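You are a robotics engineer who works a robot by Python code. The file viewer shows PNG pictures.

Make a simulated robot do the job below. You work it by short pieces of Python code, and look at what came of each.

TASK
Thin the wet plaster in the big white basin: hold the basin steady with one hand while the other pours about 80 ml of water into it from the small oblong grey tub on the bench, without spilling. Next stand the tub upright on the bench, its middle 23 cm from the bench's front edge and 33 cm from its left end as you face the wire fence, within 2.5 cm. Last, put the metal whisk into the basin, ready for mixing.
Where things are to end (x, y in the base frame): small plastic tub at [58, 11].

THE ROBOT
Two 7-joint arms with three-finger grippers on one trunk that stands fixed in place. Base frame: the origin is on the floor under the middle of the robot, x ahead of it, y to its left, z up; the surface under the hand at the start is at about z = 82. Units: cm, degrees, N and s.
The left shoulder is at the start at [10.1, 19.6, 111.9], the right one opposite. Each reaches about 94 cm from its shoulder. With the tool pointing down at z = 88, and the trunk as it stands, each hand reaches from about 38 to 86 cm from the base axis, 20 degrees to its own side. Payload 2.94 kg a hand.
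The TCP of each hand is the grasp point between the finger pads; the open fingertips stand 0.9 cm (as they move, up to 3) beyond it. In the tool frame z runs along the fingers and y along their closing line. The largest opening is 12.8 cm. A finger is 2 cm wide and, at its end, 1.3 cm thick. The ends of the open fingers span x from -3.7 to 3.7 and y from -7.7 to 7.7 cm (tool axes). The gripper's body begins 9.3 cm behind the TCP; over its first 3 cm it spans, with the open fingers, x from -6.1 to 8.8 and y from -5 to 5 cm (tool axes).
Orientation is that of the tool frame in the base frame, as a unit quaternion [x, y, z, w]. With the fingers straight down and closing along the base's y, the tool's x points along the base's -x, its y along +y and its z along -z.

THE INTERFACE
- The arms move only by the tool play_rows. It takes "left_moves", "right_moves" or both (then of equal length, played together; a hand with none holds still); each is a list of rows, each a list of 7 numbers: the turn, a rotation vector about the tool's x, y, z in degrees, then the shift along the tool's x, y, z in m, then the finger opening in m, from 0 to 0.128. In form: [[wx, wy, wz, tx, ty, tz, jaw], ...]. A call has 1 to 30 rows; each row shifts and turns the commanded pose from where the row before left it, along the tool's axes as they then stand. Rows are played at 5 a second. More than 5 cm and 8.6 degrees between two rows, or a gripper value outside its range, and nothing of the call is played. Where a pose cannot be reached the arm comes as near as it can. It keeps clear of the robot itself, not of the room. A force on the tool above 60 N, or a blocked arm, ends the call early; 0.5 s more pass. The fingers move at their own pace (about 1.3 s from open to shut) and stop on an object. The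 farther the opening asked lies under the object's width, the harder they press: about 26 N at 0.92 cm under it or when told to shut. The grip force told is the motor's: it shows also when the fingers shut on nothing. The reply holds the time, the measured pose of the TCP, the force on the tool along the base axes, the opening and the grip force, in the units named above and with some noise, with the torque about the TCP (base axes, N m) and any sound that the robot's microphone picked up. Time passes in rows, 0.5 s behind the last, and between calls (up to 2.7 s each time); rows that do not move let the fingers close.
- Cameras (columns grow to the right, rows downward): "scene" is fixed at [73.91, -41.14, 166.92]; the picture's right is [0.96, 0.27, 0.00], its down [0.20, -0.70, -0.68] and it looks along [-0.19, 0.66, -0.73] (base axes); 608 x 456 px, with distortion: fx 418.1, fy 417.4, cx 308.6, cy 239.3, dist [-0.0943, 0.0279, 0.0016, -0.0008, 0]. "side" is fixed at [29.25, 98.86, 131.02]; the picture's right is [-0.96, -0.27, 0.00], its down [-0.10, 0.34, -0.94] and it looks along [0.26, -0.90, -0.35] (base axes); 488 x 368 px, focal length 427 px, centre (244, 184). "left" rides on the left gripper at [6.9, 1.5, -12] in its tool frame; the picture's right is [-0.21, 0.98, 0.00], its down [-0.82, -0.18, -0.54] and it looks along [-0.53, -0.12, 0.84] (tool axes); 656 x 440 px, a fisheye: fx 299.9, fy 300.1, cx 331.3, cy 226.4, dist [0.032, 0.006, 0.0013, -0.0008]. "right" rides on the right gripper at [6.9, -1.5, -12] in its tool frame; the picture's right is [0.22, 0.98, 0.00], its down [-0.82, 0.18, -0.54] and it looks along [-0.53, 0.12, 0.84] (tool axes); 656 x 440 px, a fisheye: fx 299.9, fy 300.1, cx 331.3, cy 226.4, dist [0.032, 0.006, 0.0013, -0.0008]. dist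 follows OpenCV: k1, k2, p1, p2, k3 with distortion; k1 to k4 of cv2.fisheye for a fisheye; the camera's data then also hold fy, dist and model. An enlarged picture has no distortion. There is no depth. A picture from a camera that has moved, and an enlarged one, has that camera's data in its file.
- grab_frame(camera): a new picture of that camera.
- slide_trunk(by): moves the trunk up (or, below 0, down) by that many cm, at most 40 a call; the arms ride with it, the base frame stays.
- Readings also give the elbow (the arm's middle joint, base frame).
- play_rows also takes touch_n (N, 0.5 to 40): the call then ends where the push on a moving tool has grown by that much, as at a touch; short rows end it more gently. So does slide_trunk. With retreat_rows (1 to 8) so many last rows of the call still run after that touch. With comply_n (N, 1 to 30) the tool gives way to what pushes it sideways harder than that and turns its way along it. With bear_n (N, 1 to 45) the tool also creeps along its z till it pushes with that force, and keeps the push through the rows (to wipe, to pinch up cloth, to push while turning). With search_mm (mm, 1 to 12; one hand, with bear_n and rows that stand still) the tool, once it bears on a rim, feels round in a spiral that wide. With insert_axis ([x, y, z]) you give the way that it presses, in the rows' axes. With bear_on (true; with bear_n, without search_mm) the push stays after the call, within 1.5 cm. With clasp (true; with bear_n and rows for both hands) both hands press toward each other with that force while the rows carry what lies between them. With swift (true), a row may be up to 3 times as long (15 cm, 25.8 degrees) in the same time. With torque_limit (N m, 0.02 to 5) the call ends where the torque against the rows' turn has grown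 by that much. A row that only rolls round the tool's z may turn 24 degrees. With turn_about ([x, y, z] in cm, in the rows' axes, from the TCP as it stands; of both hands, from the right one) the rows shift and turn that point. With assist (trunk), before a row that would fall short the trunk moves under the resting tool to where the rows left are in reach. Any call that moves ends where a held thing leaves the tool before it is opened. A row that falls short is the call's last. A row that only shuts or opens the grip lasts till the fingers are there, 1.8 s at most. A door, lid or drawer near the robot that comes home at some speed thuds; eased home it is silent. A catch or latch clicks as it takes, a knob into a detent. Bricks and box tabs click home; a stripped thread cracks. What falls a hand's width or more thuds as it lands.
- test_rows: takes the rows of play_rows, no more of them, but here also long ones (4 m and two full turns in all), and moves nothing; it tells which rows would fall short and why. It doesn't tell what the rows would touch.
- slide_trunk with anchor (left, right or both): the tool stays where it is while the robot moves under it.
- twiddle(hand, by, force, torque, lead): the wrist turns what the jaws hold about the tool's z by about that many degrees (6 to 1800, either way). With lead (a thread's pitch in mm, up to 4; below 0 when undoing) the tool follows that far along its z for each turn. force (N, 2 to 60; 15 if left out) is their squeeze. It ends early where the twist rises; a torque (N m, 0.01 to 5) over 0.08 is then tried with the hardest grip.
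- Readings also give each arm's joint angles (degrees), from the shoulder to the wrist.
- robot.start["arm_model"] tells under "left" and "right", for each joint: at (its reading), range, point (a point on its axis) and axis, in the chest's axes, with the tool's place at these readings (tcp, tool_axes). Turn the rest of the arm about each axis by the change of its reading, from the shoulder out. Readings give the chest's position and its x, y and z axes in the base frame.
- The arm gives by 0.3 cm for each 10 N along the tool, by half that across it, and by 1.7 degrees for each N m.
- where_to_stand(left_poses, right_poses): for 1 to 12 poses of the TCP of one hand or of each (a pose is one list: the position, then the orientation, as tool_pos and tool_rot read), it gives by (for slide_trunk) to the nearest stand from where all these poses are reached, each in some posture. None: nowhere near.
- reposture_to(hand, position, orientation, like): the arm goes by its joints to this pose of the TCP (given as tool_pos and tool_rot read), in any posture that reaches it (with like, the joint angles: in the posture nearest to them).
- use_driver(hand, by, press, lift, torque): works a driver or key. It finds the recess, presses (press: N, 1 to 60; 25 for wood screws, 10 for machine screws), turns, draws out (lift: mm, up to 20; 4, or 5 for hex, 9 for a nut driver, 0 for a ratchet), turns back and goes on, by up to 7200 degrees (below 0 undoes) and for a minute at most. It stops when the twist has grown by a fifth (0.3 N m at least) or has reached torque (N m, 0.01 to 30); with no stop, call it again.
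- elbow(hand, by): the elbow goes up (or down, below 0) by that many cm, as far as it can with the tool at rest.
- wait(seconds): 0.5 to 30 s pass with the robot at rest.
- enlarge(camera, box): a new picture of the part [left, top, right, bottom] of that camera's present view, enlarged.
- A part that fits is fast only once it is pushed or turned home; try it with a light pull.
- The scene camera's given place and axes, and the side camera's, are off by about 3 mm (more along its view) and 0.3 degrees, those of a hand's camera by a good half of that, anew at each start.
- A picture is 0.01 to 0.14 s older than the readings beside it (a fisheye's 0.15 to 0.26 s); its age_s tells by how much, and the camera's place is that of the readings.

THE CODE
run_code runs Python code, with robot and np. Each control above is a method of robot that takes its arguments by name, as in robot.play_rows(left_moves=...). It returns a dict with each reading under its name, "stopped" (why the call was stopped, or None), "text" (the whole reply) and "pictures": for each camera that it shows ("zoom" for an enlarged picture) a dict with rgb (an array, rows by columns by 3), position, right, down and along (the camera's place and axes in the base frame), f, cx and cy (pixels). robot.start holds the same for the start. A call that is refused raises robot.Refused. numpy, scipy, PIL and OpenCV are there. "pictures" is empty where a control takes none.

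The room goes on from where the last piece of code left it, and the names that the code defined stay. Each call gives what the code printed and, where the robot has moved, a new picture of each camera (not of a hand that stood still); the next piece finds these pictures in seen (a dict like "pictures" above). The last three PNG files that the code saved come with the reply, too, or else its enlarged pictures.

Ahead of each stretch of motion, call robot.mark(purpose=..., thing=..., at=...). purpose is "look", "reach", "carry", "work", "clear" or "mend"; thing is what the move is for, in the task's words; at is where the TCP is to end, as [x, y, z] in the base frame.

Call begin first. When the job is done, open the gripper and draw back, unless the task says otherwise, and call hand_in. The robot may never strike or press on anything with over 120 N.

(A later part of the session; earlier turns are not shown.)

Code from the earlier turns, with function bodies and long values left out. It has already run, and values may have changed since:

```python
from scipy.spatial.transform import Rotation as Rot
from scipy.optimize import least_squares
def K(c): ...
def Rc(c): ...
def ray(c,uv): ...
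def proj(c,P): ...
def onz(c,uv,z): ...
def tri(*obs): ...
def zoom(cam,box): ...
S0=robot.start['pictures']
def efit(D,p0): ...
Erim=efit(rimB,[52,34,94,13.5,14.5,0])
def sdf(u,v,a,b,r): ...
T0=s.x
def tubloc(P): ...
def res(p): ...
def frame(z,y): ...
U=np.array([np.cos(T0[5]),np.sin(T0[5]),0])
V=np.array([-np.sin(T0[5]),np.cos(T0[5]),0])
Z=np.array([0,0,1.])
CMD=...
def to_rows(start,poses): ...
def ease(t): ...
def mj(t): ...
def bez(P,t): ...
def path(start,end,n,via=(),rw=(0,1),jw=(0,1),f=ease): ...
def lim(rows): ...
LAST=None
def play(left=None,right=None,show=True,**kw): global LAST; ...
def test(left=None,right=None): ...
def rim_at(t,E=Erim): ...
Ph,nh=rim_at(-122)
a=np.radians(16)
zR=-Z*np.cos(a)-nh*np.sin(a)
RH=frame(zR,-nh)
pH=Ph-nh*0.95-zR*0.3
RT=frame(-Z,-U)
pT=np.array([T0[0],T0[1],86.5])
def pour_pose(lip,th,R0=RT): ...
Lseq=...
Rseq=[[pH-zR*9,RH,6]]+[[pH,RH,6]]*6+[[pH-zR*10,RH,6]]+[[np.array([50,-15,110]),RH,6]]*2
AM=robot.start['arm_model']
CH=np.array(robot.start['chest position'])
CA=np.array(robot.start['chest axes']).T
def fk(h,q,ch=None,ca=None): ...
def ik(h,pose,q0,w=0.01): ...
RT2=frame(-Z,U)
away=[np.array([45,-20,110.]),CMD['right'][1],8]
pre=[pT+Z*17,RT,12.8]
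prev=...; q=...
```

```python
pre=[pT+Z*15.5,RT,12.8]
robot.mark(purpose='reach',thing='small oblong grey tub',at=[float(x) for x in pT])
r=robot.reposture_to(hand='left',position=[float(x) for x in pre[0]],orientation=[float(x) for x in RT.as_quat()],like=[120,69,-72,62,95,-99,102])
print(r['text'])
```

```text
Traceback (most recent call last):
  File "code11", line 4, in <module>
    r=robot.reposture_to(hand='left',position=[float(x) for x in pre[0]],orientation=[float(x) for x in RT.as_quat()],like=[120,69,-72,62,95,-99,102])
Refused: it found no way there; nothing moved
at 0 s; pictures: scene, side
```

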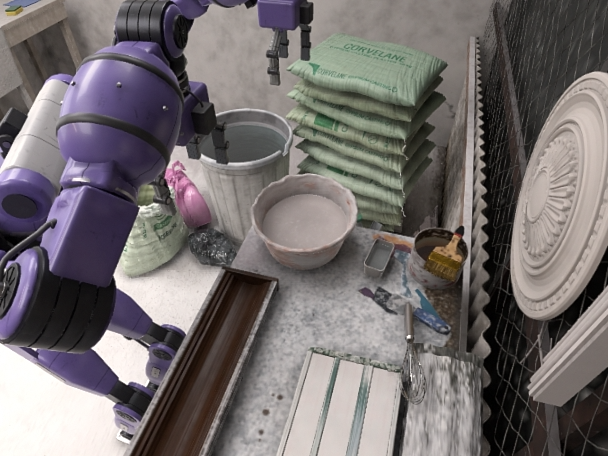

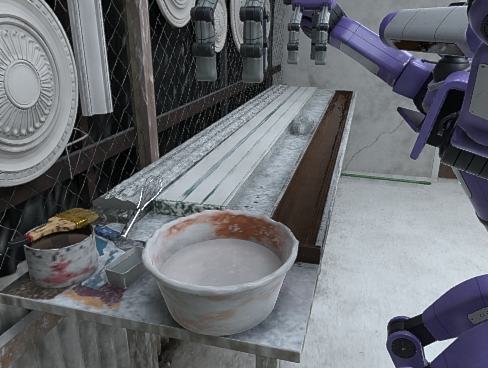

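```python
print(robot.where_to_stand(left_poses=[list(pre[0])+list(RT.as_quat())])['text'])
q0=np.array(AM['left']['at']);q1,e=ik('left',pre,np.array([120,69,-72,62,95,-99,102.]))
ps=[[*fk('left',q0+(q1-q0)*t)[:2],12.8] for t in np.linspace(0,1,17)[1:]]
test(ps+Lseq[1:])
for via in ([[45,55,112],[60,55,102]],[[44,60,110],[60,60,102]],[[44,48,104],[55,48,102]],[[50,65,120],[70,60,105]],[[40,50,100],[55,55,102]]):
    print(via);test(path(CMD['left'],pre,20,via=via)+Lseq[1:])
```

```text
by: 10.0
{'left_moves': (np.float64(60.0), np.float64(22.6))} left hand would fall short: row 11, 12, 13, 14, 15, 16, 17, 18, 19, 22, 23, 24, 25 (row 11: the arm would meet the robot's body; short by 3.1 cm and 4.0 degrees; another posture of the arm reaches the last pose; with assist the robot looks for a place from which the rows are in reach)
[[45, 55, 112], [60, 55, 102]]
{'left_moves': (np.float64(60.0), np.float64(22.6))} left hand would fall short: row 14, 15, 16, 17, 18, 19, 20, 21, 22, 23, 26, 27, 28, 29 (row 14: the arm would meet the robot's body; short by 1.2 cm and 2.0 degrees; another posture of the arm reaches the last pose; with assist the robot looks for a place from which the rows are in reach)
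[[44, 60, 110], [60, 60, 102]]
{'left_moves': (np.float64(60.0), np.float64(22.6))} left hand would fall short: row 14, 15, 16, 17, 18, 19, 20, 21, 22, 23, 26, 27, 28, 29 (row 14: the arm would meet the robot's body; short by 2.8 cm and 4.0 degrees; another posture of the arm reaches the last pose; with assist the robot looks for a place from which the rows are in reach)
[[44, 48, 104], [55, 48, 102]]
{'left_moves': (np.float64(60.0), np.float64(22.6))} left hand would fall short: row 15, 16, 17, 18, 19, 20, 21, 22, 23, 26, 27, 28, 29 (row 15: the arm would meet the robot's body; short by 2.3 cm and 3.0 degrees; another posture of the arm reaches the last pose; with assist the robot looks for a place from which the rows are in reach)
[[50, 65, 120], [70, 60, 105]]
{'left_moves': (np.float64(60.0), np.float64(22.6))} left hand would fall short: row 11, 12, 13, 14, 15, 16, 17, 18, 19, 20, 21, 22, 23, 26, 27, 28, 29 (row 11: the arm would meet the robot's body; short by 3.7 cm and 6.0 degrees; another posture of the arm reaches the last pose; with assist the robot looks for a place from which the rows are in reach)
[[40, 50, 100], [55, 55, 102]]
{'left_moves': (np.float64(60.0), np.float64(22.6))} left hand would fall short: row 15, 16, 17, 18, 19, 20, 21, 22, 23, 26, 27, 28, 29 (row 15: the arm would meet the robot's body; short by 1.6 cm and 2.0 degrees; another posture of the arm reaches the last pose; with assist the robot looks for a place from which the rows are in reach)
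at 0 s; pictures: scene, side
```

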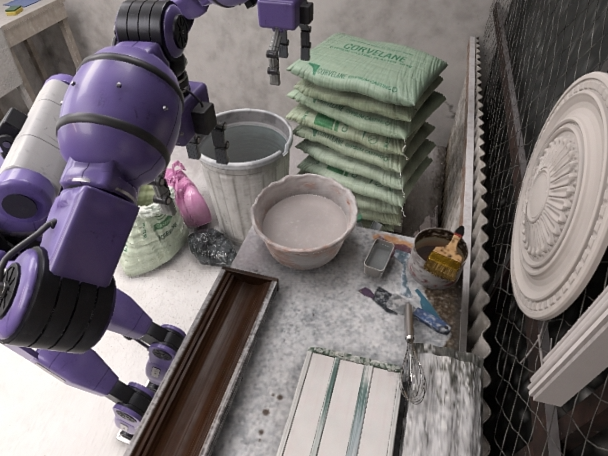

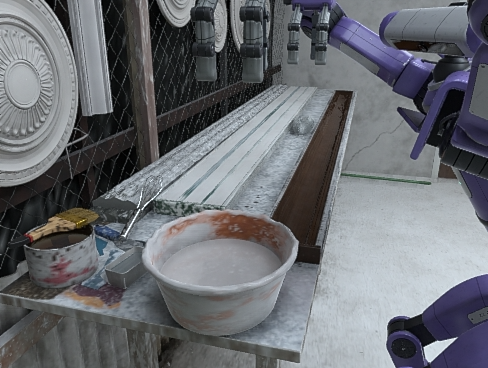

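```python
import time
def wts(left=None,right=None):
    a={}
    if left: a['left_poses']=[[float(x) for x in list(p[0])+list(p[1].as_quat())] for p in left]
    if right: a['right_poses']=[[float(x) for x in list(p[0])+list(p[1].as_quat())] for p in right]
    return robot.where_to_stand(**a).get('by')
t=time.time()
for nm,R in (('RT',RT),('RT2',RT2),('R0',CMD['left'][1])):
    print(nm,[(dz,wts([[pT+Z*dz,R]])) for dz in (0,4,8,11,13,15,18)])
print([wts([p]) for p in Lseq], wts(Lseq,Rseq))
print(time.time()-t)
```

```text
RT [(0, 0.0), (4, 0.0), (8, 10.0), (11, 10.0), (13, 10.0), (15, 10.0), (18, 10.0)]
RT2 [(0, 0.0), (4, 0.0), (8, 10.0), (11, 10.0), (13, 10.0), (15, 10.0), (18, 10.0)]
R0 [(0, 0.0), (4, 0.0), (8, 10.0), (11, 10.0), (13, 10.0), (15, 10.0), (18, 10.0)]
[10.0, 0.0, 10.0, 0.0, 0.0, 0.0, -10.0, 0.0, 10.0, 0.0] 10.0
4.031604766845703
at 0 s; pictures: scene, side
```

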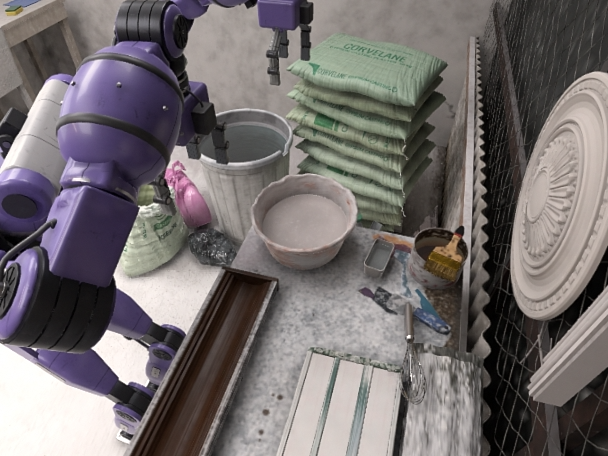

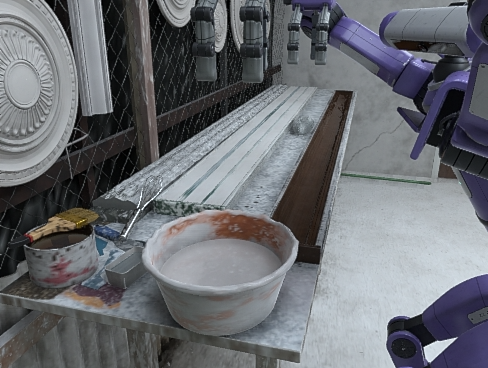

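```python
for dz in (0,4,8,12,15.5):
    print(dz,end=' ');test([[pT+Z*dz,RT,12.8]])
for p in ([60,40,102],[64,36,102],[66,34,102],[68,33,102],[60,30,102],[58,20,102],[58,11,95],[58,11,102],[76,31,102],[80,31,102]):
    print(p,wts([[np.array(p),RT]]),end=' ');test([[np.array(p,float),RT,12.8]])
print('mirror',[(dz,wts(None,[[pT*[1,-1,1]+Z*dz,CMD['right'][1]]])) for dz in (0,8,15)])
```

```text
0 {'left_moves': (np.float64(80.5), np.float64(50.3))} left hand would fall short: row 1 (row 1: the arm would meet the robot's body; short by 17.1 cm and 27.0 degrees; another posture of the arm reaches the last pose; with assist the robot looks for a place from which the rows are in reach)
4 {'left_moves': (np.float64(80.5), np.float64(47.3))} left hand would fall short: row 1 (row 1: the arm would meet the robot's body; short by 15.2 cm and 26.0 degrees; another posture of the arm reaches the last pose; with assist the robot looks for a place from which the rows are in reach)
8 {'left_moves': (np.float64(80.5), np.float64(44.4))} left hand would fall short: row 1 (row 1: the arm would meet the robot's body; short by 14.4 cm and 26.0 degrees; the last pose is in reach with the trunk moved by 5.0 cm; with assist the robot looks for a place from which the rows are in reach)
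12 {'left_moves': (np.float64(80.5), np.float64(41.6))} left hand would fall short: row 1 (row 1: the arm would meet the robot's body; short by 12.4 cm and 24.0 degrees; the last pose is in reach with the trunk moved by 5.0 cm; with assist the robot looks for a place from which the rows are in reach)
15.5 {'left_moves': (np.float64(80.5), np.float64(39.4))} left hand would fall short: row 1 (row 1: the arm would meet the robot's body; short by 11.8 cm and 24.0 degrees; the last pose is in reach with the trunk moved by 10.0 cm; with assist the robot looks for a place from which the rows are in reach)
[60, 40, 102] 0.0 {'left_moves': (np.float64(80.5), np.float64(29.2))} every row is in reach
[64, 36, 102] 10.0 {'left_moves': (np.float64(80.5), np.float64(32.4))} left hand would fall short: row 1 (row 1: the arm would meet the robot's body; short by 0.8 cm and 2.0 degrees; another posture of the arm reaches the last pose; with assist the robot looks for a place from which the rows are in reach)
[66, 34, 102] 10.0 {'left_moves': (np.float64(80.5), np.float64(34.2))} left hand would fall short: row 1 (row 1: the arm would meet the robot's body; short by 3.4 cm and 8.0 degrees; the last pose is in reach with the trunk moved by -5.0 cm; with assist the robot looks for a place from which the rows are in reach)
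[68, 33, 102] 0.0 {'left_moves': (np.float64(80.5), np.float64(35.9))} left hand would fall short: row 1 (row 1: the arm would meet the robot's body; short by 6.0 cm and 13.0 degrees; another posture of the arm reaches the last pose; with assist the robot looks for a place from which the rows are in reach)
[60, 30, 102] 0.0 {'left_moves': (np.float64(80.5), np.float64(32.4))} every row is in reach
[58, 20, 102] -10.0 {'left_moves': (np.float64(80.5), np.float64(37.3))} left hand would fall short: row 1 (row 1: the arm would meet the robot's body; short by 0.8 cm and 2.0 degrees; the last pose is in reach with the trunk moved by -5.0 cm; with assist the robot looks for a place from which the rows are in reach)
[58, 11, 95] 10.0 {'left_moves': (np.float64(80.5), np.float64(48.0))} left hand would fall short: row 1 (row 1: the arm would meet the robot's body; short by 9.2 cm and 15.0 degrees; the last pose is in reach with the trunk moved by 5.0 cm; with assist the robot looks for a place from which the rows are in reach)
[58, 11, 102] 10.0 {'left_moves': (np.float64(80.5), np.float64(43.9))} left hand would fall short: row 1 (row 1: the arm would meet the robot's body; short by 7.0 cm and 13.0 degrees; the last pose is in reach with the trunk moved by 10.0 cm; with assist the robot looks for a place from which the rows are in reach)
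[76, 31, 102] None {'left_moves': (np.float64(80.5), np.float64(42.3))} left hand would fall short: row 1 (row 1: the arm would meet the robot's body; short by 15.8 cm and 30.0 degrees; the last pose is in reach with the trunk moved by 15.0 cm; with assist the robot looks for a place from which the rows are in reach)
[80, 31, 102] None {'left_moves': (np.float64(80.5), np.float64(45.4))} left hand would fall short: row 1 (row 1: the arm would meet the robot's body; short by 20.3 cm and 36.0 degrees; no clear posture reaches the last pose from here; it does with the tool turned by [-5.0, -30.0, 0.0] degrees about the base axes; with assist the robot looks for a place from which the rows are in reach)
mirror [(0, -20.0), (8, -10.0), (15, 0.0)]
at 0 s; pictures: scene, side
```

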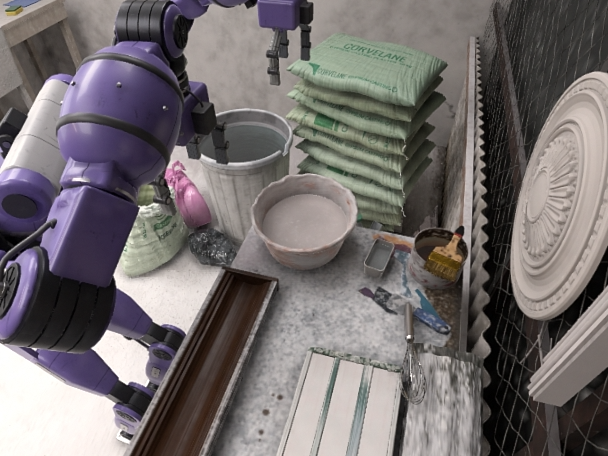

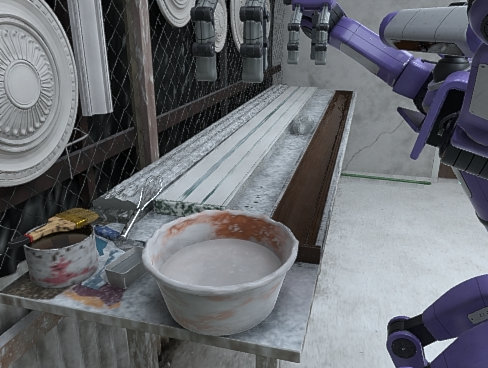

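```python
Mi=np.diag([1,-1,1.])
def mirror(p): return [Mi@p[0],Rot.from_matrix(Mi@p[1].as_matrix()@Mi),p[2]]
test(None,[mirror(p) for p in [pre]+Lseq])
q=np.array(AM['right']['at']);prev=CMD['right']
for ps in [mirror(p) for p in [pre]+Lseq]:
    for x in path(prev,ps,5): q,e=ik('right',x,q)
    prev=ps;pts=fk('right',q)[2];print(ps[0],'q',np.round(q),round(e,2),'elbow',pts[3])
```

```text
{'right_moves': (np.float64(80.4), np.float64(52.5))} every row is in reach
[ 72.4  -31.62 102.  ] q [120.  69. -71.  62. -86. 100. -78.] 0.01 elbow [ 40.47 -40.63 119.62]
[ 72.4  -31.62  99.5 ] q [117.  69. -71.  64. -86.  98. -78.] 0.0 elbow [ 40.35 -41.05 118.58]
[ 72.4  -31.62  86.5 ] q [106.  67. -73.  66. -88.  85. -77.] 0.0 elbow [ 40.31 -41.66 113.1 ]
[ 72.4  -31.62 101.5 ] q [119.  69. -71.  62. -86. 100. -78.] 0.0 elbow [ 40.45 -40.72 119.41]
[ 53.  -33.  101.5] q [113.  99. -68. 110. -75.  94. -60.] 0.0 elbow [ 25.2  -51.85 122.07]
[ 53.18 -33.09  97.57] q [107. 102. -70. 106. -66.  83. -69.] 0.0 elbow [ 23.6  -52.61 121.46]
[ 53.34 -34.08  98.39] q [101. 104. -72.  93. -42.  82. -89.] 0.0 elbow [ 22.47 -53.1  121.  ]
[ 53.64 -35.86  99.75] q [  93.  100.  -75.   77.  -17.   92. -107.] 0.0 elbow [ 24.21 -52.96 118.67]
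[ 53. -33. 102.] q [112.  99. -66. 110. -75.  95. -60.] 0.0 elbow [ 25.26 -51.84 122.04]
[ 58. -11. 101.] q [121.  68. -69. 104. -79.  97. -35.] 0.0 elbow [ 40.99 -39.77 120.16]
[ 58.  -11.   86.5] q [109.  65. -75. 106. -91.  84. -34.] 0.0 elbow [ 41.41 -40.18 113.71]
at 0 s; pictures: scene, side
```

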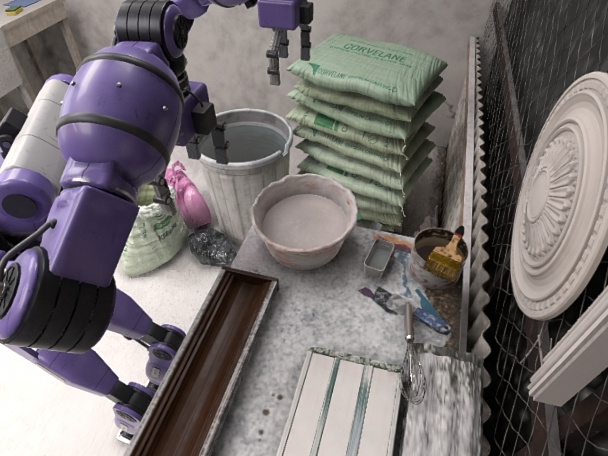

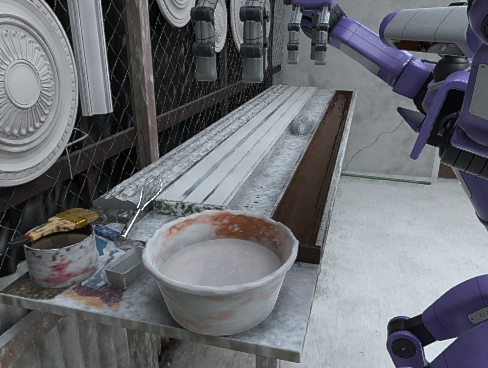

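```python
cands=[]
for x,y in ((72.4,31.6),(72,32.5),(71.5,33),(71,33.5),(70,34),(69,34),(68,33),(68,35)):
    for z in (101,103,105,102):
        p=np.array([x,y,z],float)
        t=robot.test_rows(left_moves=to_rows(CMD['left'],[[p,RT,12.8]]))['text']
        if 'another posture' in t: cands.append(p)
print(cands)
robot.mark(purpose='reach',thing='small oblong grey tub',at=[float(x) for x in pT])
for p in cands:
    q1,e=ik('left',[p,RT],np.array([120,69,-72,62,95,-99,102.]))
    try:
        r=robot.reposture_to(hand='left',position=[float(x) for x in p],orientation=[float(x) for x in RT.as_quat()],like=[float(x) for x in q1])
        print(p,r['text']);CMD['left']=[p,RT,12.8];break
    except robot.Refused as ex: print(p,ex)
```

```text
[array([ 69.,  34., 101.]), array([ 69.,  34., 103.]), array([ 69.,  34., 105.]), array([ 69.,  34., 102.]), array([ 68.,  33., 101.]), array([ 68.,  33., 103.]), array([ 68.,  33., 105.]), array([ 68.,  33., 102.]), array([ 68.,  35., 101.]), array([ 68.,  35., 103.]), array([ 68.,  35., 105.]), array([ 68.,  35., 102.])]
[ 69.  34. 101.] it found no way there; nothing moved
[ 69.  34. 103.] it found no way there; nothing moved
[ 69.  34. 105.] it found no way there; nothing moved
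[ 69.  34. 102.] it found no way there; nothing moved
[ 68.  33. 101.] it found no way there; nothing moved
[ 68.  33. 103.] it found no way there; nothing moved
[ 68.  33. 105.] it found no way there; nothing moved
[ 68.  33. 102.] it found no way there; nothing moved
[ 68.  35. 101.] it found no way there; nothing moved
[ 68.  35. 103.] it found no way there; nothing moved
[ 68.  35. 105.] it found no way there; nothing moved
[ 68.  35. 102.] it found no way there; nothing moved
at 0 s; pictures: scene, side
```

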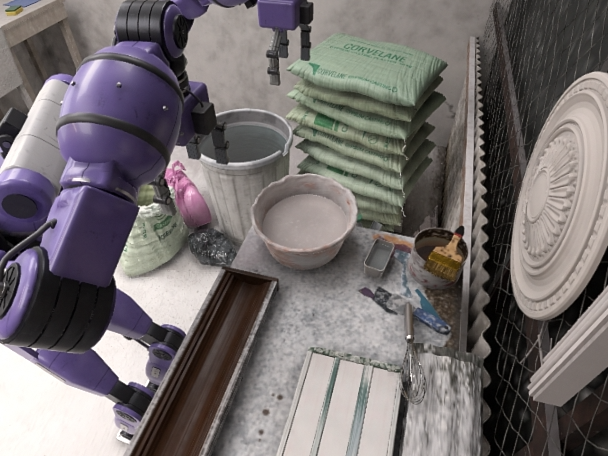

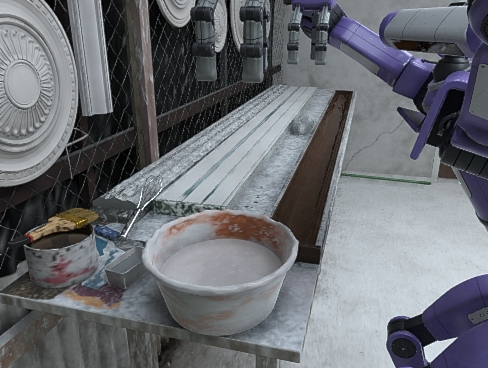

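```python
print('sack foot',onz(S0['left'],(500,100),0),onz(S0['left'],(492,20),0))
ok=[]
for y1 in (60,66,72,80):
  for x1,z1 in ((44,120),(44,105),(36,105),(50,110)):
    for x2,y2,z2 in ((50,y1,100),(60,y1-8,102),(50,y1-12,100),(64,y1,102)):
        via=[[x1,y1,z1],[x2,y2,z2]];ps=path(CMD['left'],pre,20,via=via)
        t=robot.test_rows(left_moves=to_rows(CMD['left'],ps+Lseq[1:]))['text']
        P=np.array([CMD['left'][0]]+[p[0] for p in ps]);L=np.linalg.norm(np.diff(P,axis=0),axis=1).sum()
        if 'every row' in t: ok.append((round(L,1),via,round(P[:,1].max(),1)))
for o in sorted(ok)[:15]: print(o)
print(len(ok))
```

```text
sack foot [ 69.83 123.58   0.  ] [ 31.06 122.21   0.  ]
0
at 0 s; pictures: scene, side
```

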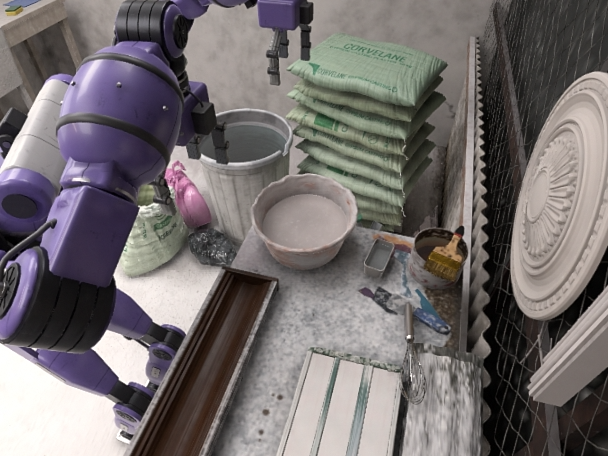

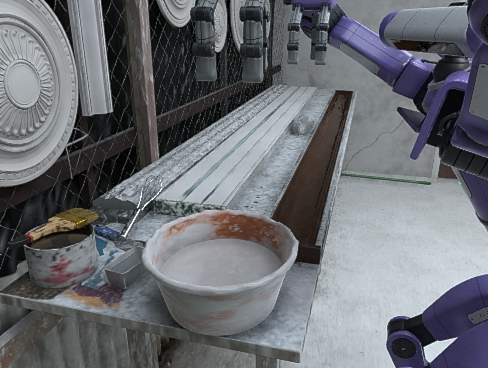

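```python
def jac(h,q):
    p0,R0,_=fk(h,q);J=[]
    for i in range(7):
        d=q.copy();d[i]+=.01;p,R,_=fk(h,d);J.append(np.r_[p-p0,(R*R0.inv()).as_rotvec(degrees=True)*.5]/.01)
    return np.array(J).T
def track(h,q,start,poses,sub=2,verbose=False):
    prev=start
    for ps in poses:
        for x in path(prev,ps,sub,f=lambda t:t): q,e=ik(h,x,q)
        prev=ps
        if verbose: print(ps[0],np.round(q),round(e,1),fk(h,q)[2][3])
    return q
q0=np.array(AM['left']['at'])
for dq in ([0,-35,0,0,0,0,0],[10,-45,0,0,0,0,0],[30,-35,-30,0,0,0,0]):
    ps=[]
    for t in np.linspace(0,1,7)[1:]:
        w=fk('left',q0+np.array(dq)*t)[2][5];ps.append([w-Z*23.8,CMD['left'][1],12.8])
    ps+=path(ps[-1],pre,6,f=lambda t:t)
    track('left',q0,CMD['left'],ps,verbose=True);test(ps+Lseq[1:])
```

```text
[ 45.64  47.67 122.48] [  49.  124.    6.   82.  120. -113.    9.] 0.0 [ 15.39  49.98 131.52]
[ 47.08  49.93 118.86] [  50.  120.    2.   83.  116. -111.    8.] 0.0 [ 16.18  51.23 129.18]
[ 48.49  51.79 115.  ] [  53.  116.   -3.   83.  112. -109.    6.] 0.0 [ 16.88  52.19 127.03]
[ 49.84  53.24 110.95] [  54.  115.   -9.   83.  111. -103.    4.] 0.0 [ 17.27  52.57 125.98]
[ 51.14  54.26 106.76] [ 52. 112. -12.  83. 108. -99.   3.] 0.0 [ 18.    53.08 124.28]
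[ 52.36  54.84 102.46] [ 51. 108. -13.  83. 105. -96.   3.] 0.0 [ 18.93  53.68 121.76]
[ 55.7   50.97 102.38] [  68.   96.  -18.   83.   94. -106.   23.] 0.0 [ 23.46  53.42 116.47]
[ 59.04  47.1  102.3 ] [  79.   88.  -22.   82.   87. -111.   41.] 0.0 [ 27.87  51.72 114.01]
[ 62.38  43.23 102.23] [  86.   81.  -25.   79.   82. -114.   57.] 0.0 [ 32.02  49.29 112.61]
[ 65.72  39.36 102.15] [  93.   74.  -30.   75.   79. -115.   73.] 0.0 [ 35.69  46.43 112.29]
[ 69.06  35.49 102.08] [  99.   68.  -34.   69.   76. -115.   87.] 0.0 [ 39.07  43.04 112.38]
[ 72.4   31.62 102.  ] [ 105.   61.  -36.   61.   71. -115.  100.] 0.0 [ 42.18  38.96 112.71]
{'left_moves': (np.float64(60.0), np.float64(22.6))} left hand would fall short: row 10, 11, 12, 13, 14, 15, 18, 19, 20, 21 (row 10: the arm would meet the robot's body; short by 3.4 cm and 9.0 degrees; another posture of the arm reaches the last pose; with assist the robot looks for a place from which the rows are in reach)
[ 45.38  48.24 122.34] [  51.  123.    4.   82.  119. -114.    9.] 0.0 [ 15.32  50.34 130.98]
[ 46.82  50.75 118.49] [  55.  118.   -1.   83.  114. -112.    7.] 0.0 [ 16.12  51.7  128.34]
[ 48.48  52.52 114.37] [  57.  116.   -8.   83.  112. -108.    5.] 0.0 [ 16.7   52.31 126.86]
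[ 50.32  53.51 110.1 ] [  55.  112.   -9.   82.  108. -105.    4.] 0.0 [ 17.92  53.04 124.49]
[ 52.31  53.69 105.77] [  58.  105.  -11.   82.  101. -104.    6.] 0.0 [ 19.73  53.76 120.75]
[ 54.4   53.07 101.49] [  60.   99.  -14.   83.   96. -103.    7.] 0.0 [ 21.58  53.9  117.45]
[ 57.4   49.49 101.57] [  72.   92.  -18.   82.   89. -109.   25.] 0.0 [ 25.6   52.75 114.55]
[ 60.4   45.92 101.66] [  81.   85.  -22.   81.   85. -113.   42.] 0.0 [ 29.49  50.87 112.86]
[ 63.4   42.34 101.74] [  87.   78.  -25.   78.   80. -115.   57.] 0.0 [ 33.17  48.46 111.85]
[ 66.4   38.77 101.83] [  94.   73.  -30.   74.   78. -115.   73.] 0.0 [ 36.34  45.83 112.02]
[ 69.4   35.19 101.91] [ 100.   67.  -34.   68.   75. -115.   87.] 0.0 [ 39.38  42.68 112.25]
[ 72.4   31.62 102.  ] [ 105.   61.  -36.   61.   71. -115.  100.] 0.0 [ 42.2   38.92 112.64]
{'left_moves': (np.float64(60.0), np.float64(22.6))} left hand would fall short: row 9, 10, 11, 12, 13, 14, 15, 18, 19, 20, 21 (row 9: the arm would meet the robot's body; short by 0.9 cm and 3.0 degrees; another posture of the arm reaches the last pose; with assist the robot looks for a place from which the rows are in reach)
[ 44.98  48.62 122.56] [  53.  123.    3.   82.  119. -115.    9.] 0.0 [ 15.1   50.48 130.82]
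[ 46.42  51.09 118.91] [  57.  119.   -3.   82.  114. -113.    6.] 0.0 [ 15.84  51.69 128.48]
[ 48.44  52.38 115.11] [  54.  116.   -3.   82.  111. -109.    5.] 0.0 [ 16.97  52.32 126.7 ]
[ 50.96  52.42 111.38] [ 35. 119.   5.  80. 115. -99.   3.] 0.0 [ 17.92  51.24 128.32]
[ 53.83  51.21 107.92] [ 18. 125.  10.  79. 122. -89.   1.] 0.0 [ 20.16  49.26 130.42]
[ 56.88  48.77 104.89] [  4. 131.  15.  77. 128. -82.   1.] 0.0 [ 23.31  46.88 131.72]
[ 59.46  45.91 104.41] [ -2. 137.  17.  74. 134. -78.  14.] 0.0 [ 26.11  44.05 133.02]
[ 62.05  43.05 103.93] [ -8. 143.  18.  71. 140. -76.  27.] 0.0 [ 28.88  41.13 133.62]
[ 64.64  40.2  103.45] [-14. 147.  23.  67. 142. -76.  41.] 0.0 [ 31.4   39.   132.99]
[ 67.23  37.34 102.96] [-25. 147.  41.  61. 134. -81.  60.] 0.0 [ 33.67  38.82 130.16]
[ 69.82  34.48 102.48] [-43. 147.  75.  54. 114. -90.  80.] 0.2 [ 36.23  39.13 124.77]
[ 72.4   31.62 102.  ] [-50. 147.  90.  57. 105. -91.  98.] 2.3 [ 36.68  39.54 122.65]
{'left_moves': (np.float64(60.0), np.float64(22.6))} left hand would fall short: row 9, 10, 11, 12, 13, 14, 15, 18, 19, 20, 21 (row 9: the arm would meet the robot's body; short by 1.9 cm and 6.0 degrees; another posture of the arm reaches the last pose; with assist the robot looks for a place from which the rows are in reach)
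at 0 s; pictures: scene, side
```

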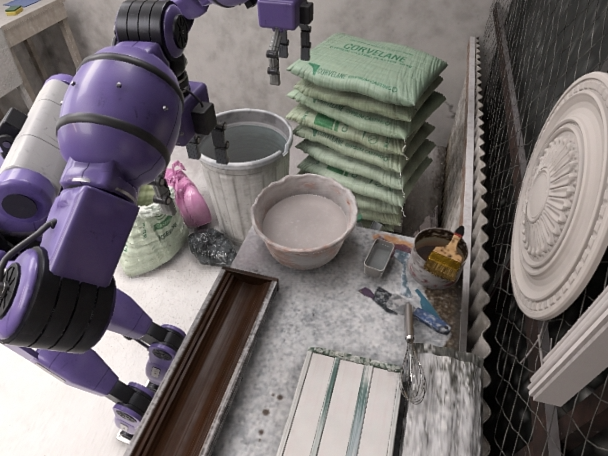

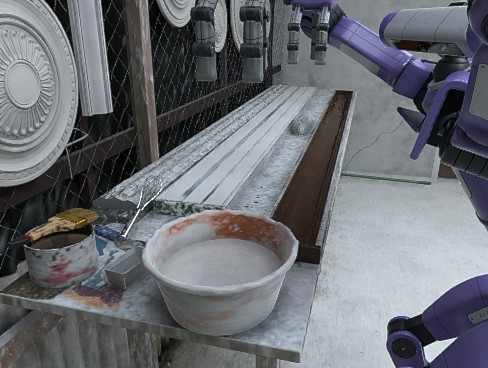

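```python
rng=np.random.default_rng(0)
def arc(par,n=20):
    via=[par[0:3],par[3:6]];ps=path(CMD['left'],pre,n,via=via,f=lambda t:t)
    for i,p in enumerate(ps):
        t=(i+1)/n;p[1]=Rot.from_rotvec(np.radians([par[6],par[7],0])*np.sin(np.pi*t**par[8]))*p[1]
    return ps
ok=[];t0=time.time();k=0
while time.time()-t0<45:
    par=rng.uniform([35,45,100,45,40,97,-20,-40,.5],[65,75,130,75,75,112,25,0,1]);k+=1
    ps=arc(par,12)
    t=robot.test_rows(left_moves=to_rows(CMD['left'],ps+Lseq[1:2]))['text']
    if 'every row' in t:
        P=np.array([CMD['left'][0]]+[p[0] for p in ps]);L=np.linalg.norm(np.diff(P,axis=0),axis=1).sum()
        ok.append((round(L+.4*np.hypot(par[6],par[7]),1),round(L,1),par))
print(k,len(ok))
for o in sorted(ok,key=lambda o:o[0])[:10]: print(o)
```

```text
90 0
at 0 s; pictures: scene, side
```

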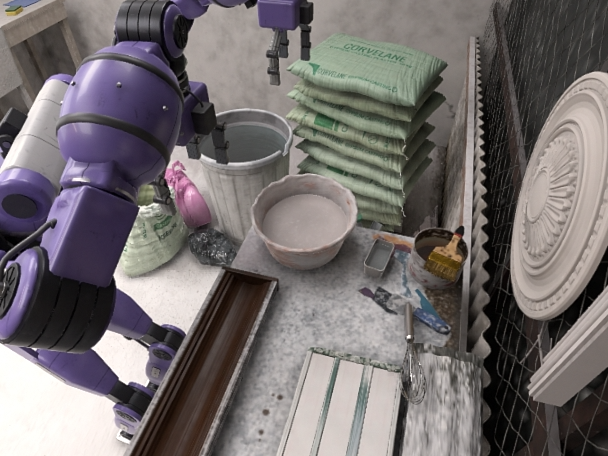

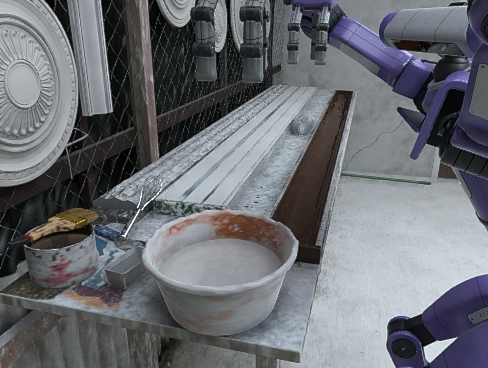

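```python
q0=np.array(AM['left']['at']);qg,e=ik('left',[pT+Z*17,RT],np.array([120,69,-72,62,95,-99,102.]))
robot.mark(purpose='reach',thing='small oblong grey tub',at=[float(x) for x in pT])
moved=False
for p,yaw in (([66,37,104],72),([63,39,106],62),([60,40,108],52),([56,42,111],40)):
    p=np.array(p,float);R=Rot.from_euler('z',yaw,degrees=True)*Rot.from_quat([0,1,0,0])
    q1,e=ik('left',[p,R],np.array([120,85,-70,75,100,-100,yaw+22.]))
    try:
        r=robot.reposture_to(hand='left',position=[float(x) for x in p],orientation=[float(x) for x in R.as_quat()],like=[float(x) for x in q1])
        print(p,q1,r['text']);CMD['left']=[p,R,12.8];moved=True;break
    except robot.Refused as ex: print(p,q1,ex)
```

```text
[ 66.  37. 104.] [ 119.     82.71  -71.39   76.14   98.98 -100.47   94.11] it found no way there; nothing moved
[ 63.  39. 106.] [ 119.57   88.05  -70.46   80.66  100.57 -102.36   83.96] it found no way there; nothing moved
[ 60.  40. 108.] [ 120.54   92.66  -69.43   85.3   102.35 -104.4    74.81] it found no way there; nothing moved
[ 56.  42. 111.] [ 122.3    98.56  -67.86   89.28  104.51 -108.03   62.23] it found no way there; nothing moved
at 0 s; pictures: scene, side
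```

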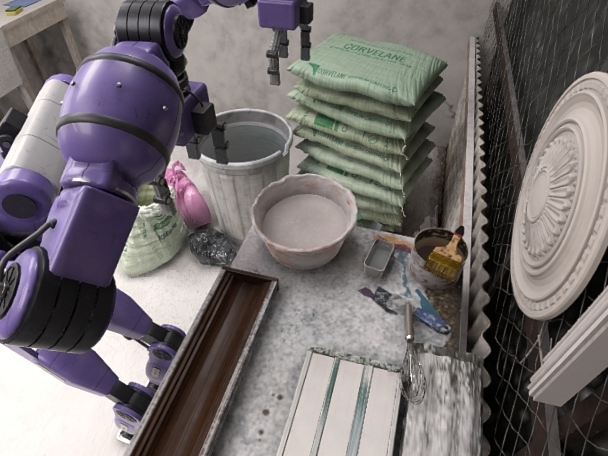

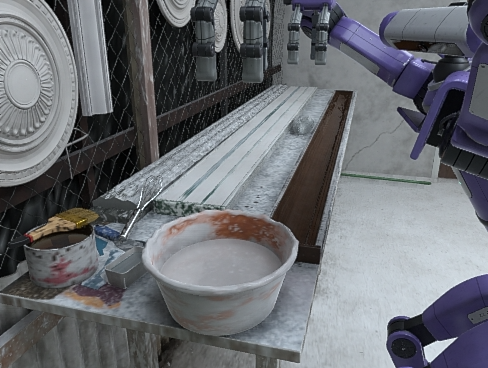

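```python
Lmid=[np.array([48,47.,113]),Rot.from_euler('z',28,degrees=True)*Rot.from_quat([0,1,0,0]),8.4]
Rpre=[pH-zR*9,RH,6.0]
Lp=path(CMD['left'],Lmid,12);Rp=path(CMD['right'],Rpre,12,via=[pH-zR*17])
robot.mark(purpose='reach',thing='big white basin',at=[float(x) for x in pH])
r=play(Lp,Rp)
```

```text
left err [ 0.01  0.01 -0.1 ] [0.17 0.28 0.02]
right err [-0.11 -0.06  0.11] [-0.03 -0.02 -0.  ]
clock: 2.9
left_tool_pos: [48.01, 47.01, 112.9]
left_tool_rot: [-0.242, 0.97, 0.002, -0.002]
left_contact_force: [0.7, -0.3, 0.1]
left_ft_torque: [-0.01, 0.0, 0.0]
left_finger_gap: 8.3
left_gripper_force: 0.1
left_joint angles: [50.9, 126.3, -11.5, 92.5, 122.9, -95.7, 37.4]
left_elbow: [15.29, 50.03, 131.91]
right_tool_pos: [45.24, 19.14, 102.95]
right_tool_rot: [0.233, 0.962, 0.135, 0.033]
right_contact_force: [0.5, -0.2, 0.1]
right_ft_torque: [0.04, 0.0, 0.04]
right_finger_gap: 5.95
right_gripper_force: 0.2
right_joint angles: [145.2, 38.6, -85.1, 108.9, -77.0, 68.1, -51.2]
right_elbow: [44.51, -20.2, 129.97]
left joints allow a turn about the tool's z of: [80.0, -150.0]
right joints allow a turn about the tool's z of: [210.0, -10.0]
trunk travel left (down, up): [-33.8, 20.9]
chest position: [6.73, -0.05, 113.24]
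chest axes: [[0.8419, 0.0001, -0.5396], [0.0, 1.0, 0.0], [0.5396, 0.0, 0.8419]]
at 3 s; pictures: scene, right, left, side
```

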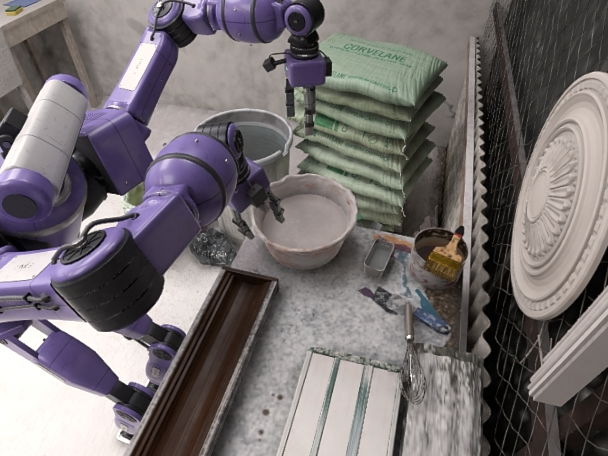

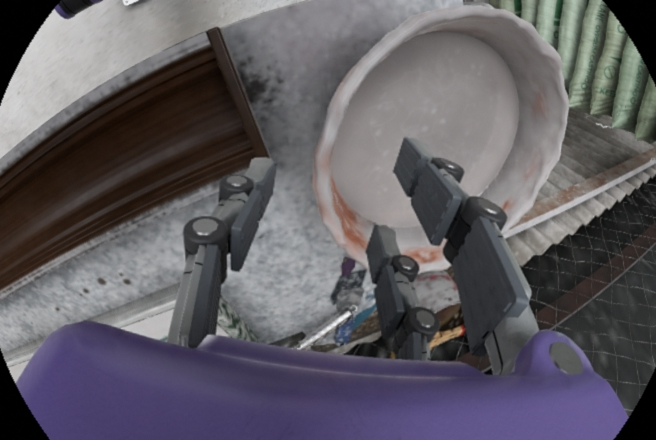

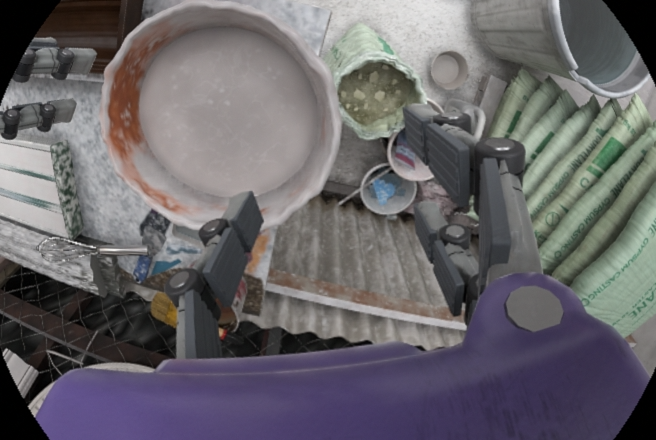

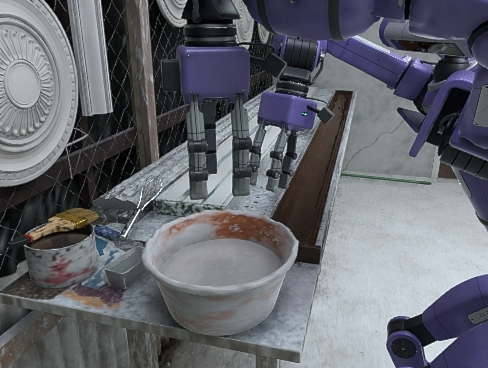

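```python
S1=dict(seen)
Zr_r=zoom('right',[270,60,430,280])
q0=np.array(LAST['left_joint angles']);pre=[pT+Z*15.5,RT,8.4]
qg,e=ik('left',pre,np.array([120,69,-70,62,95,-99,102.]))
for t in np.linspace(0,1,6): print(fk('left',q0+(qg-q0)*t)[0])
robot.mark(purpose='reach',thing='small oblong grey tub',at=[float(x) for x in pT])
for p in (pre[0],np.array([69,34,103.]),np.array([68,33,103.])):
    q1,e=ik('left',[p,RT],qg)
    try:
        r=robot.reposture_to(hand='left',position=[float(x) for x in p],orientation=[float(x) for x in RT.as_quat()],like=[float(x) for x in q1])
        print(p,q1,r['text']);CMD['left']=[p,RT,8.4];LAST=r;break
    except robot.Refused as ex: print(p,ex)
```

```text
[ 48.08  47.   113.06]
[ 50.89  50.07 108.56]
[ 55.47  49.27 103.55]
[ 61.21  45.06 100.02]
[67.12 38.7  99.28]
[ 72.4   31.62 102.  ]
[ 72.4   31.62 102.  ] it found no way there; nothing moved
[ 69.  34. 103.] it found no way there; nothing moved
[ 68.  33. 103.] it found no way there; nothing moved
at 3 s; pictures: scene, side, 329_zoom.png
```

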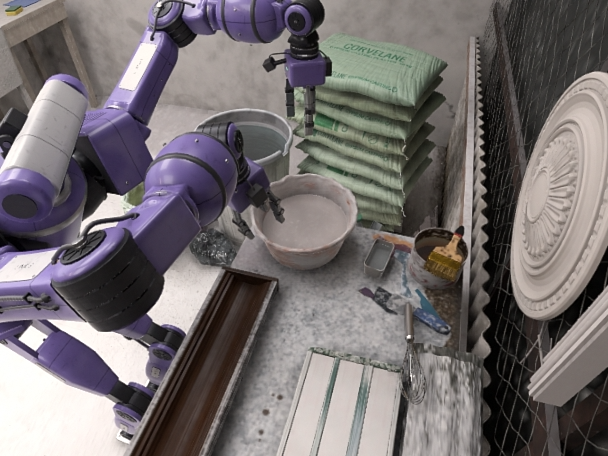

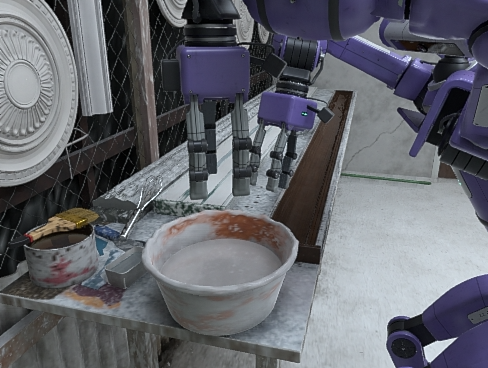

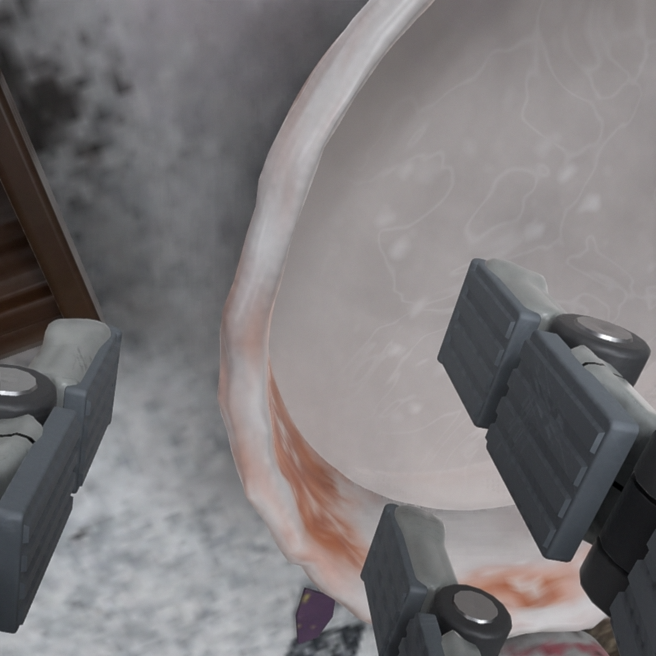

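```python
def nullwalk(h,q,dz,verbose=True):
    q=np.array(q,float);p,R,pts=fk(h,q);z0=pts[3][2];k=0
    while abs(fk(h,q)[2][3][2]-z0)<abs(dz) and k<300:
        n=np.linalg.svd(jac(h,q))[2][-1]
        if (fk(h,q+n*.5)[2][3][2]-fk(h,q)[2][3][2])*dz<0: n=-n
        q,e=ik(h,[p,R],q+n*2);k+=1
        if verbose and k%4==0: print(np.round(q),fk(h,q)[2][3])
    return q
qn=nullwalk('left',LAST['left_joint angles'],-18)
print(qn)
```

```text
[  54.  122.  -10.   93.  119. -100.   40.] [ 15.37  51.   129.87]
[  59.  118.  -11.   93.  116. -103.   42.] [ 16.    51.96 127.89]
[  64.  115.  -13.   93.  113. -106.   43.] [ 16.56  52.57 126.39]
[  70.  114.  -17.   94.  112. -108.   44.] [ 16.9   52.87 125.57]
[  76.  113.  -22.   94.  111. -109.   44.] [ 17.09  53.03 125.13]
[  82.  113.  -28.   94.  111. -109.   45.] [ 17.21  53.12 124.86]
[  88.  112.  -33.   95.  110. -110.   45.] [ 17.29  53.19 124.68]
[  94.  112.  -39.   95.  110. -110.   45.] [ 17.36  53.24 124.55]
[  99.  112.  -44.   95.  109. -110.   45.] [ 17.41  53.28 124.45]
[ 105.  112.  -50.   96.  109. -110.   45.] [ 17.45  53.32 124.37]
[ 111.  112.  -55.   96.  109. -110.   45.] [ 17.48  53.35 124.3 ]
[ 117.  112.  -61.   96.  108. -111.   45.] [ 17.51  53.37 124.23]
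[ 122.  112.  -67.   96.  108. -111.   45.] [ 17.54  53.39 124.18]
[ 128.  112.  -72.   96.  107. -111.   45.] [ 17.56  53.41 124.13]
[ 134.  111.  -78.   96.  107. -111.   45.] [ 17.59  53.42 124.08]
[ 139.  111.  -83.   96.  107. -111.   45.] [ 17.61  53.43 124.03]
[ 145.  111.  -89.   96.  106. -111.   45.] [ 17.63  53.44 123.99]
[ 151.  111.  -95.   96.  106. -111.   46.] [ 17.65  53.45 123.94]
[ 157.  111. -100.   96.  105. -111.   46.] [ 17.67  53.46 123.9 ]
[ 162.  111. -106.   96.  105. -112.   46.] [ 17.69  53.46 123.85]
[ 168.  112. -111.   96.  105. -112.   46.] [ 17.72  53.46 123.79]
[ 170.  112. -113.   96.  105. -112.   46.] [ 17.73  53.47 123.77]
[ 170.  112. -113.   96.  105. -112.   46.] [ 17.73  53.47 123.77]
[ 170.  112. -113.   96.  105. -112.   46.] [ 17.73  53.47 123.77]
[ 170.  112. -113.   96.  105. -112.   46.] [ 17.73  53.47 123.77]
[ 170.  112. -113.   96.  105. -112.   46.] [ 17.73  53.47 123.77]
[ 170.  112. -113.   96.  105. -112.   46.] [ 17.73  53.47 123.77]
[ 170.  112. -113.   96.  105. -112.   46.] [ 17.73  53.47 123.77]
[ 170.  112. -113.   96.  105. -112.   46.] [ 17.73  53.47 123.77]
[ 170.  112. -113.   96.  105. -112.   46.] [ 17.73  53.47 123.77]
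[ 170.  112. -113.   96.  105. -112.   46.] [ 17.73  53.47 123.77]
[ 170.  112. -113.   96.  105. -112.   46.] [ 17.73  53.47 123.77]
[ 170.  112. -113.   96.  105. -112.   46.] [ 17.73  53.47 123.77]
[ 170.  112. -113.   96.  105. -112.   46.] [ 17.73  53.47 123.77]
[ 170.  112. -113.   96.  105. -112.   46.] [ 17.73  53.47 123.77]
[ 170.  112. -113.   96.  105. -112.   46.] [ 17.73  53.47 123.77]
[ 170.  112. -113.   96.  105. -112.   46.] [ 17.73  53.47 123.77]
[ 170.  112. -113.   96.  105. -112.   46.] [ 17.73  53.47 123.77]
[ 170.  112. -113.   96.  105. -112.   46.] [ 17.73  53.47 123.77]
[ 170.  112. -113.   96.  105. -112.   46.] [ 17.73  53.47 123.77]
[ 170.  112. -113.   96.  105. -112.   46.] [ 17.73  53.47 123.77]
[ 170.  112. -113.   96.  105. -112.   46.] [ 17.73  53.47 123.77]
[ 170.  112. -113.   96.  105. -112.   46.] [ 17.73  53.47 123.77]
[ 170.  112. -113.   96.  105. -112.   46.] [ 17.73  53.47 123.77]
[ 170.  112. -113.   96.  105. -112.   46.] [ 17.73  53.47 123.77]
[ 170.  112. -113.   96.  105. -112.   46.] [ 17.73  53.47 123.77]
[ 170.  112. -113.   96.  105. -112.   46.] [ 17.73  53.47 123.77]
[ 170.  112. -113.   96.  105. -112.   46.] [ 17.73  53.47 123.77]
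[ 170.  112. -113.   96.  105. -112.   46.] [ 17.73  53.47 123.77]
[ 170.  112. -113.   96.  105. -112.   46.] [ 17.73  53.47 123.77]
[ 170.  112. -113.   96.  105. -112.   46.] [ 17.73  53.47 123.77]
[ 170.  112. -113.   96.  105. -112.   46.] [ 17.73  53.47 123.77]
[ 170.  112. -113.   96.  105. -112.   46.] [ 17.73  53.47 123.77]
[ 170.  112. -113.   96.  105. -112.   46.] [ 17.73  53.47 123.77]
[ 170.  112. -113.   96.  105. -112.   46.] [ 17.73  53.47 123.77]
[ 170.  112. -113.   96.  105. -112.   46.] [ 17.73  53.47 123.77]
[ 170.  112. -113.   96.  105. -112.   46.] [ 17.73  53.47 123.77]
[ 170.  112. -113.   96.  105. -112.   46.] [ 17.73  53.47 123.77]
[ 170.  112. -113.   96.  105. -112.   46.] [ 17.73  53.47 123.77]
[ 170.  112. -113.   96.  105. -112.   46.] [ 17.73  53.47 123.77]
[ 170.  112. -113.   96.  105. -112.   46.] [ 17.73  53.47 123.77]
[ 170.  112. -113.   96.  105. -112.   46.] [ 17.73  53.47 123.77]
[ 170.  112. -113.   96.  105. -112.   46.] [ 17.73  53.47 123.77]
[ 170.  112. -113.   96.  105. -112.   46.] [ 17.73  53.47 123.77]
[ 170.  112. -113.   96.  105. -112.   46.] [ 17.73  53.47 123.77]
[ 170.  112. -113.   96.  105. -112.   46.] [ 17.73  53.47 123.77]
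[ 170.  112. -113.   96.  105. -112.   46.] [ 17.73  53.47 123.77]
[ 170.  112. -113.   96.  105. -112.   46.] [ 17.73  53.47 123.77]
[ 170.  112. -113.   96.  105. -112.   46.] [ 17.73  53.47 123.77]
[ 170.  112. -113.   96.  105. -112.   46.] [ 17.73  53.47 123.77]
[ 170.  112. -113.   96.  105. -112.   46.] [ 17.73  53.47 123.77]
[ 170.  112. -113.   96.  105. -112.   46.] [ 17.73  53.47 123.77]
[ 170.  112. -113.   96.  105. -112.   46.] [ 17.73  53.47 123.77]
[ 170.  112. -113.   96.  105. -112.   46.] [ 17.73  53.47 123.77]
[ 170.  112. -113.   96.  105. -112.   46.] [ 17.73  53.47 123.77]
[ 170.    111.54 -113.35   96.18  104.55 -111.74   45.62]
at 3 s; pictures: none, as the robot has not moved
```

```python
z0=fk('left',np.array(LAST['left_joint angles']))[2][3][2];print(z0)
robot.mark(purpose='reach',thing='small oblong grey tub',at=[float(x) for x in pT])
r=robot.elbow(hand='left',by=round(float(124.2-z0),1));LAST=r;print(r['text'])
test([pre]+Lseq[1:8])
```

```text
131.91824132935955
clock: 3.7
left_tool_pos: [48.04, 47.0, 112.92]
left_tool_rot: [-0.241, 0.971, 0.0, 0.001]
left_contact_force: [-0.9, 0.6, 0.1]
left_ft_torque: [0.0, -0.05, -0.01]
left_finger_gap: 8.3
left_gripper_force: 0.1
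left_joint angles: [61.7, 117.0, -12.3, 93.3, 114.7, -104.4, 42.4]
left_elbow: [16.47, 52.29, 127.23]
left hand out of reach, approached as far as the arm can: row 1
right_tool_pos: [45.25, 19.15, 102.9]
right_tool_rot: [0.233, 0.962, 0.135, 0.033]
right_contact_force: [0.2, 0.6, 0.2]
right_ft_torque: [0.0, 0.04, 0.04]
right_finger_gap: 5.95
right_gripper_force: 0.0
right_joint angles: [145.1, 38.6, -85.2, 108.9, -77.1, 68.1, -51.2]
right_elbow: [44.72, -19.97, 129.86]
trunk travel left (down, up): [-33.8, 20.9]
chest position: [6.74, -0.03, 113.29]
chest axes: [[0.8421, -0.0001, -0.5394], [0.0, 1.0, -0.0002], [0.5394, 0.0002, 0.8421]]
{'left_moves': (np.float64(60.0), np.float64(30.9))} left hand would fall short: row 1, 2, 3, 4, 7, 8 (row 1: the arm would meet the robot's body; short by 10.9 cm and 19.0 degrees; another posture of the arm reaches the last pose; with assist the robot looks for a place from which the rows are in reach)
at 4 s; pictures: scene, side
```

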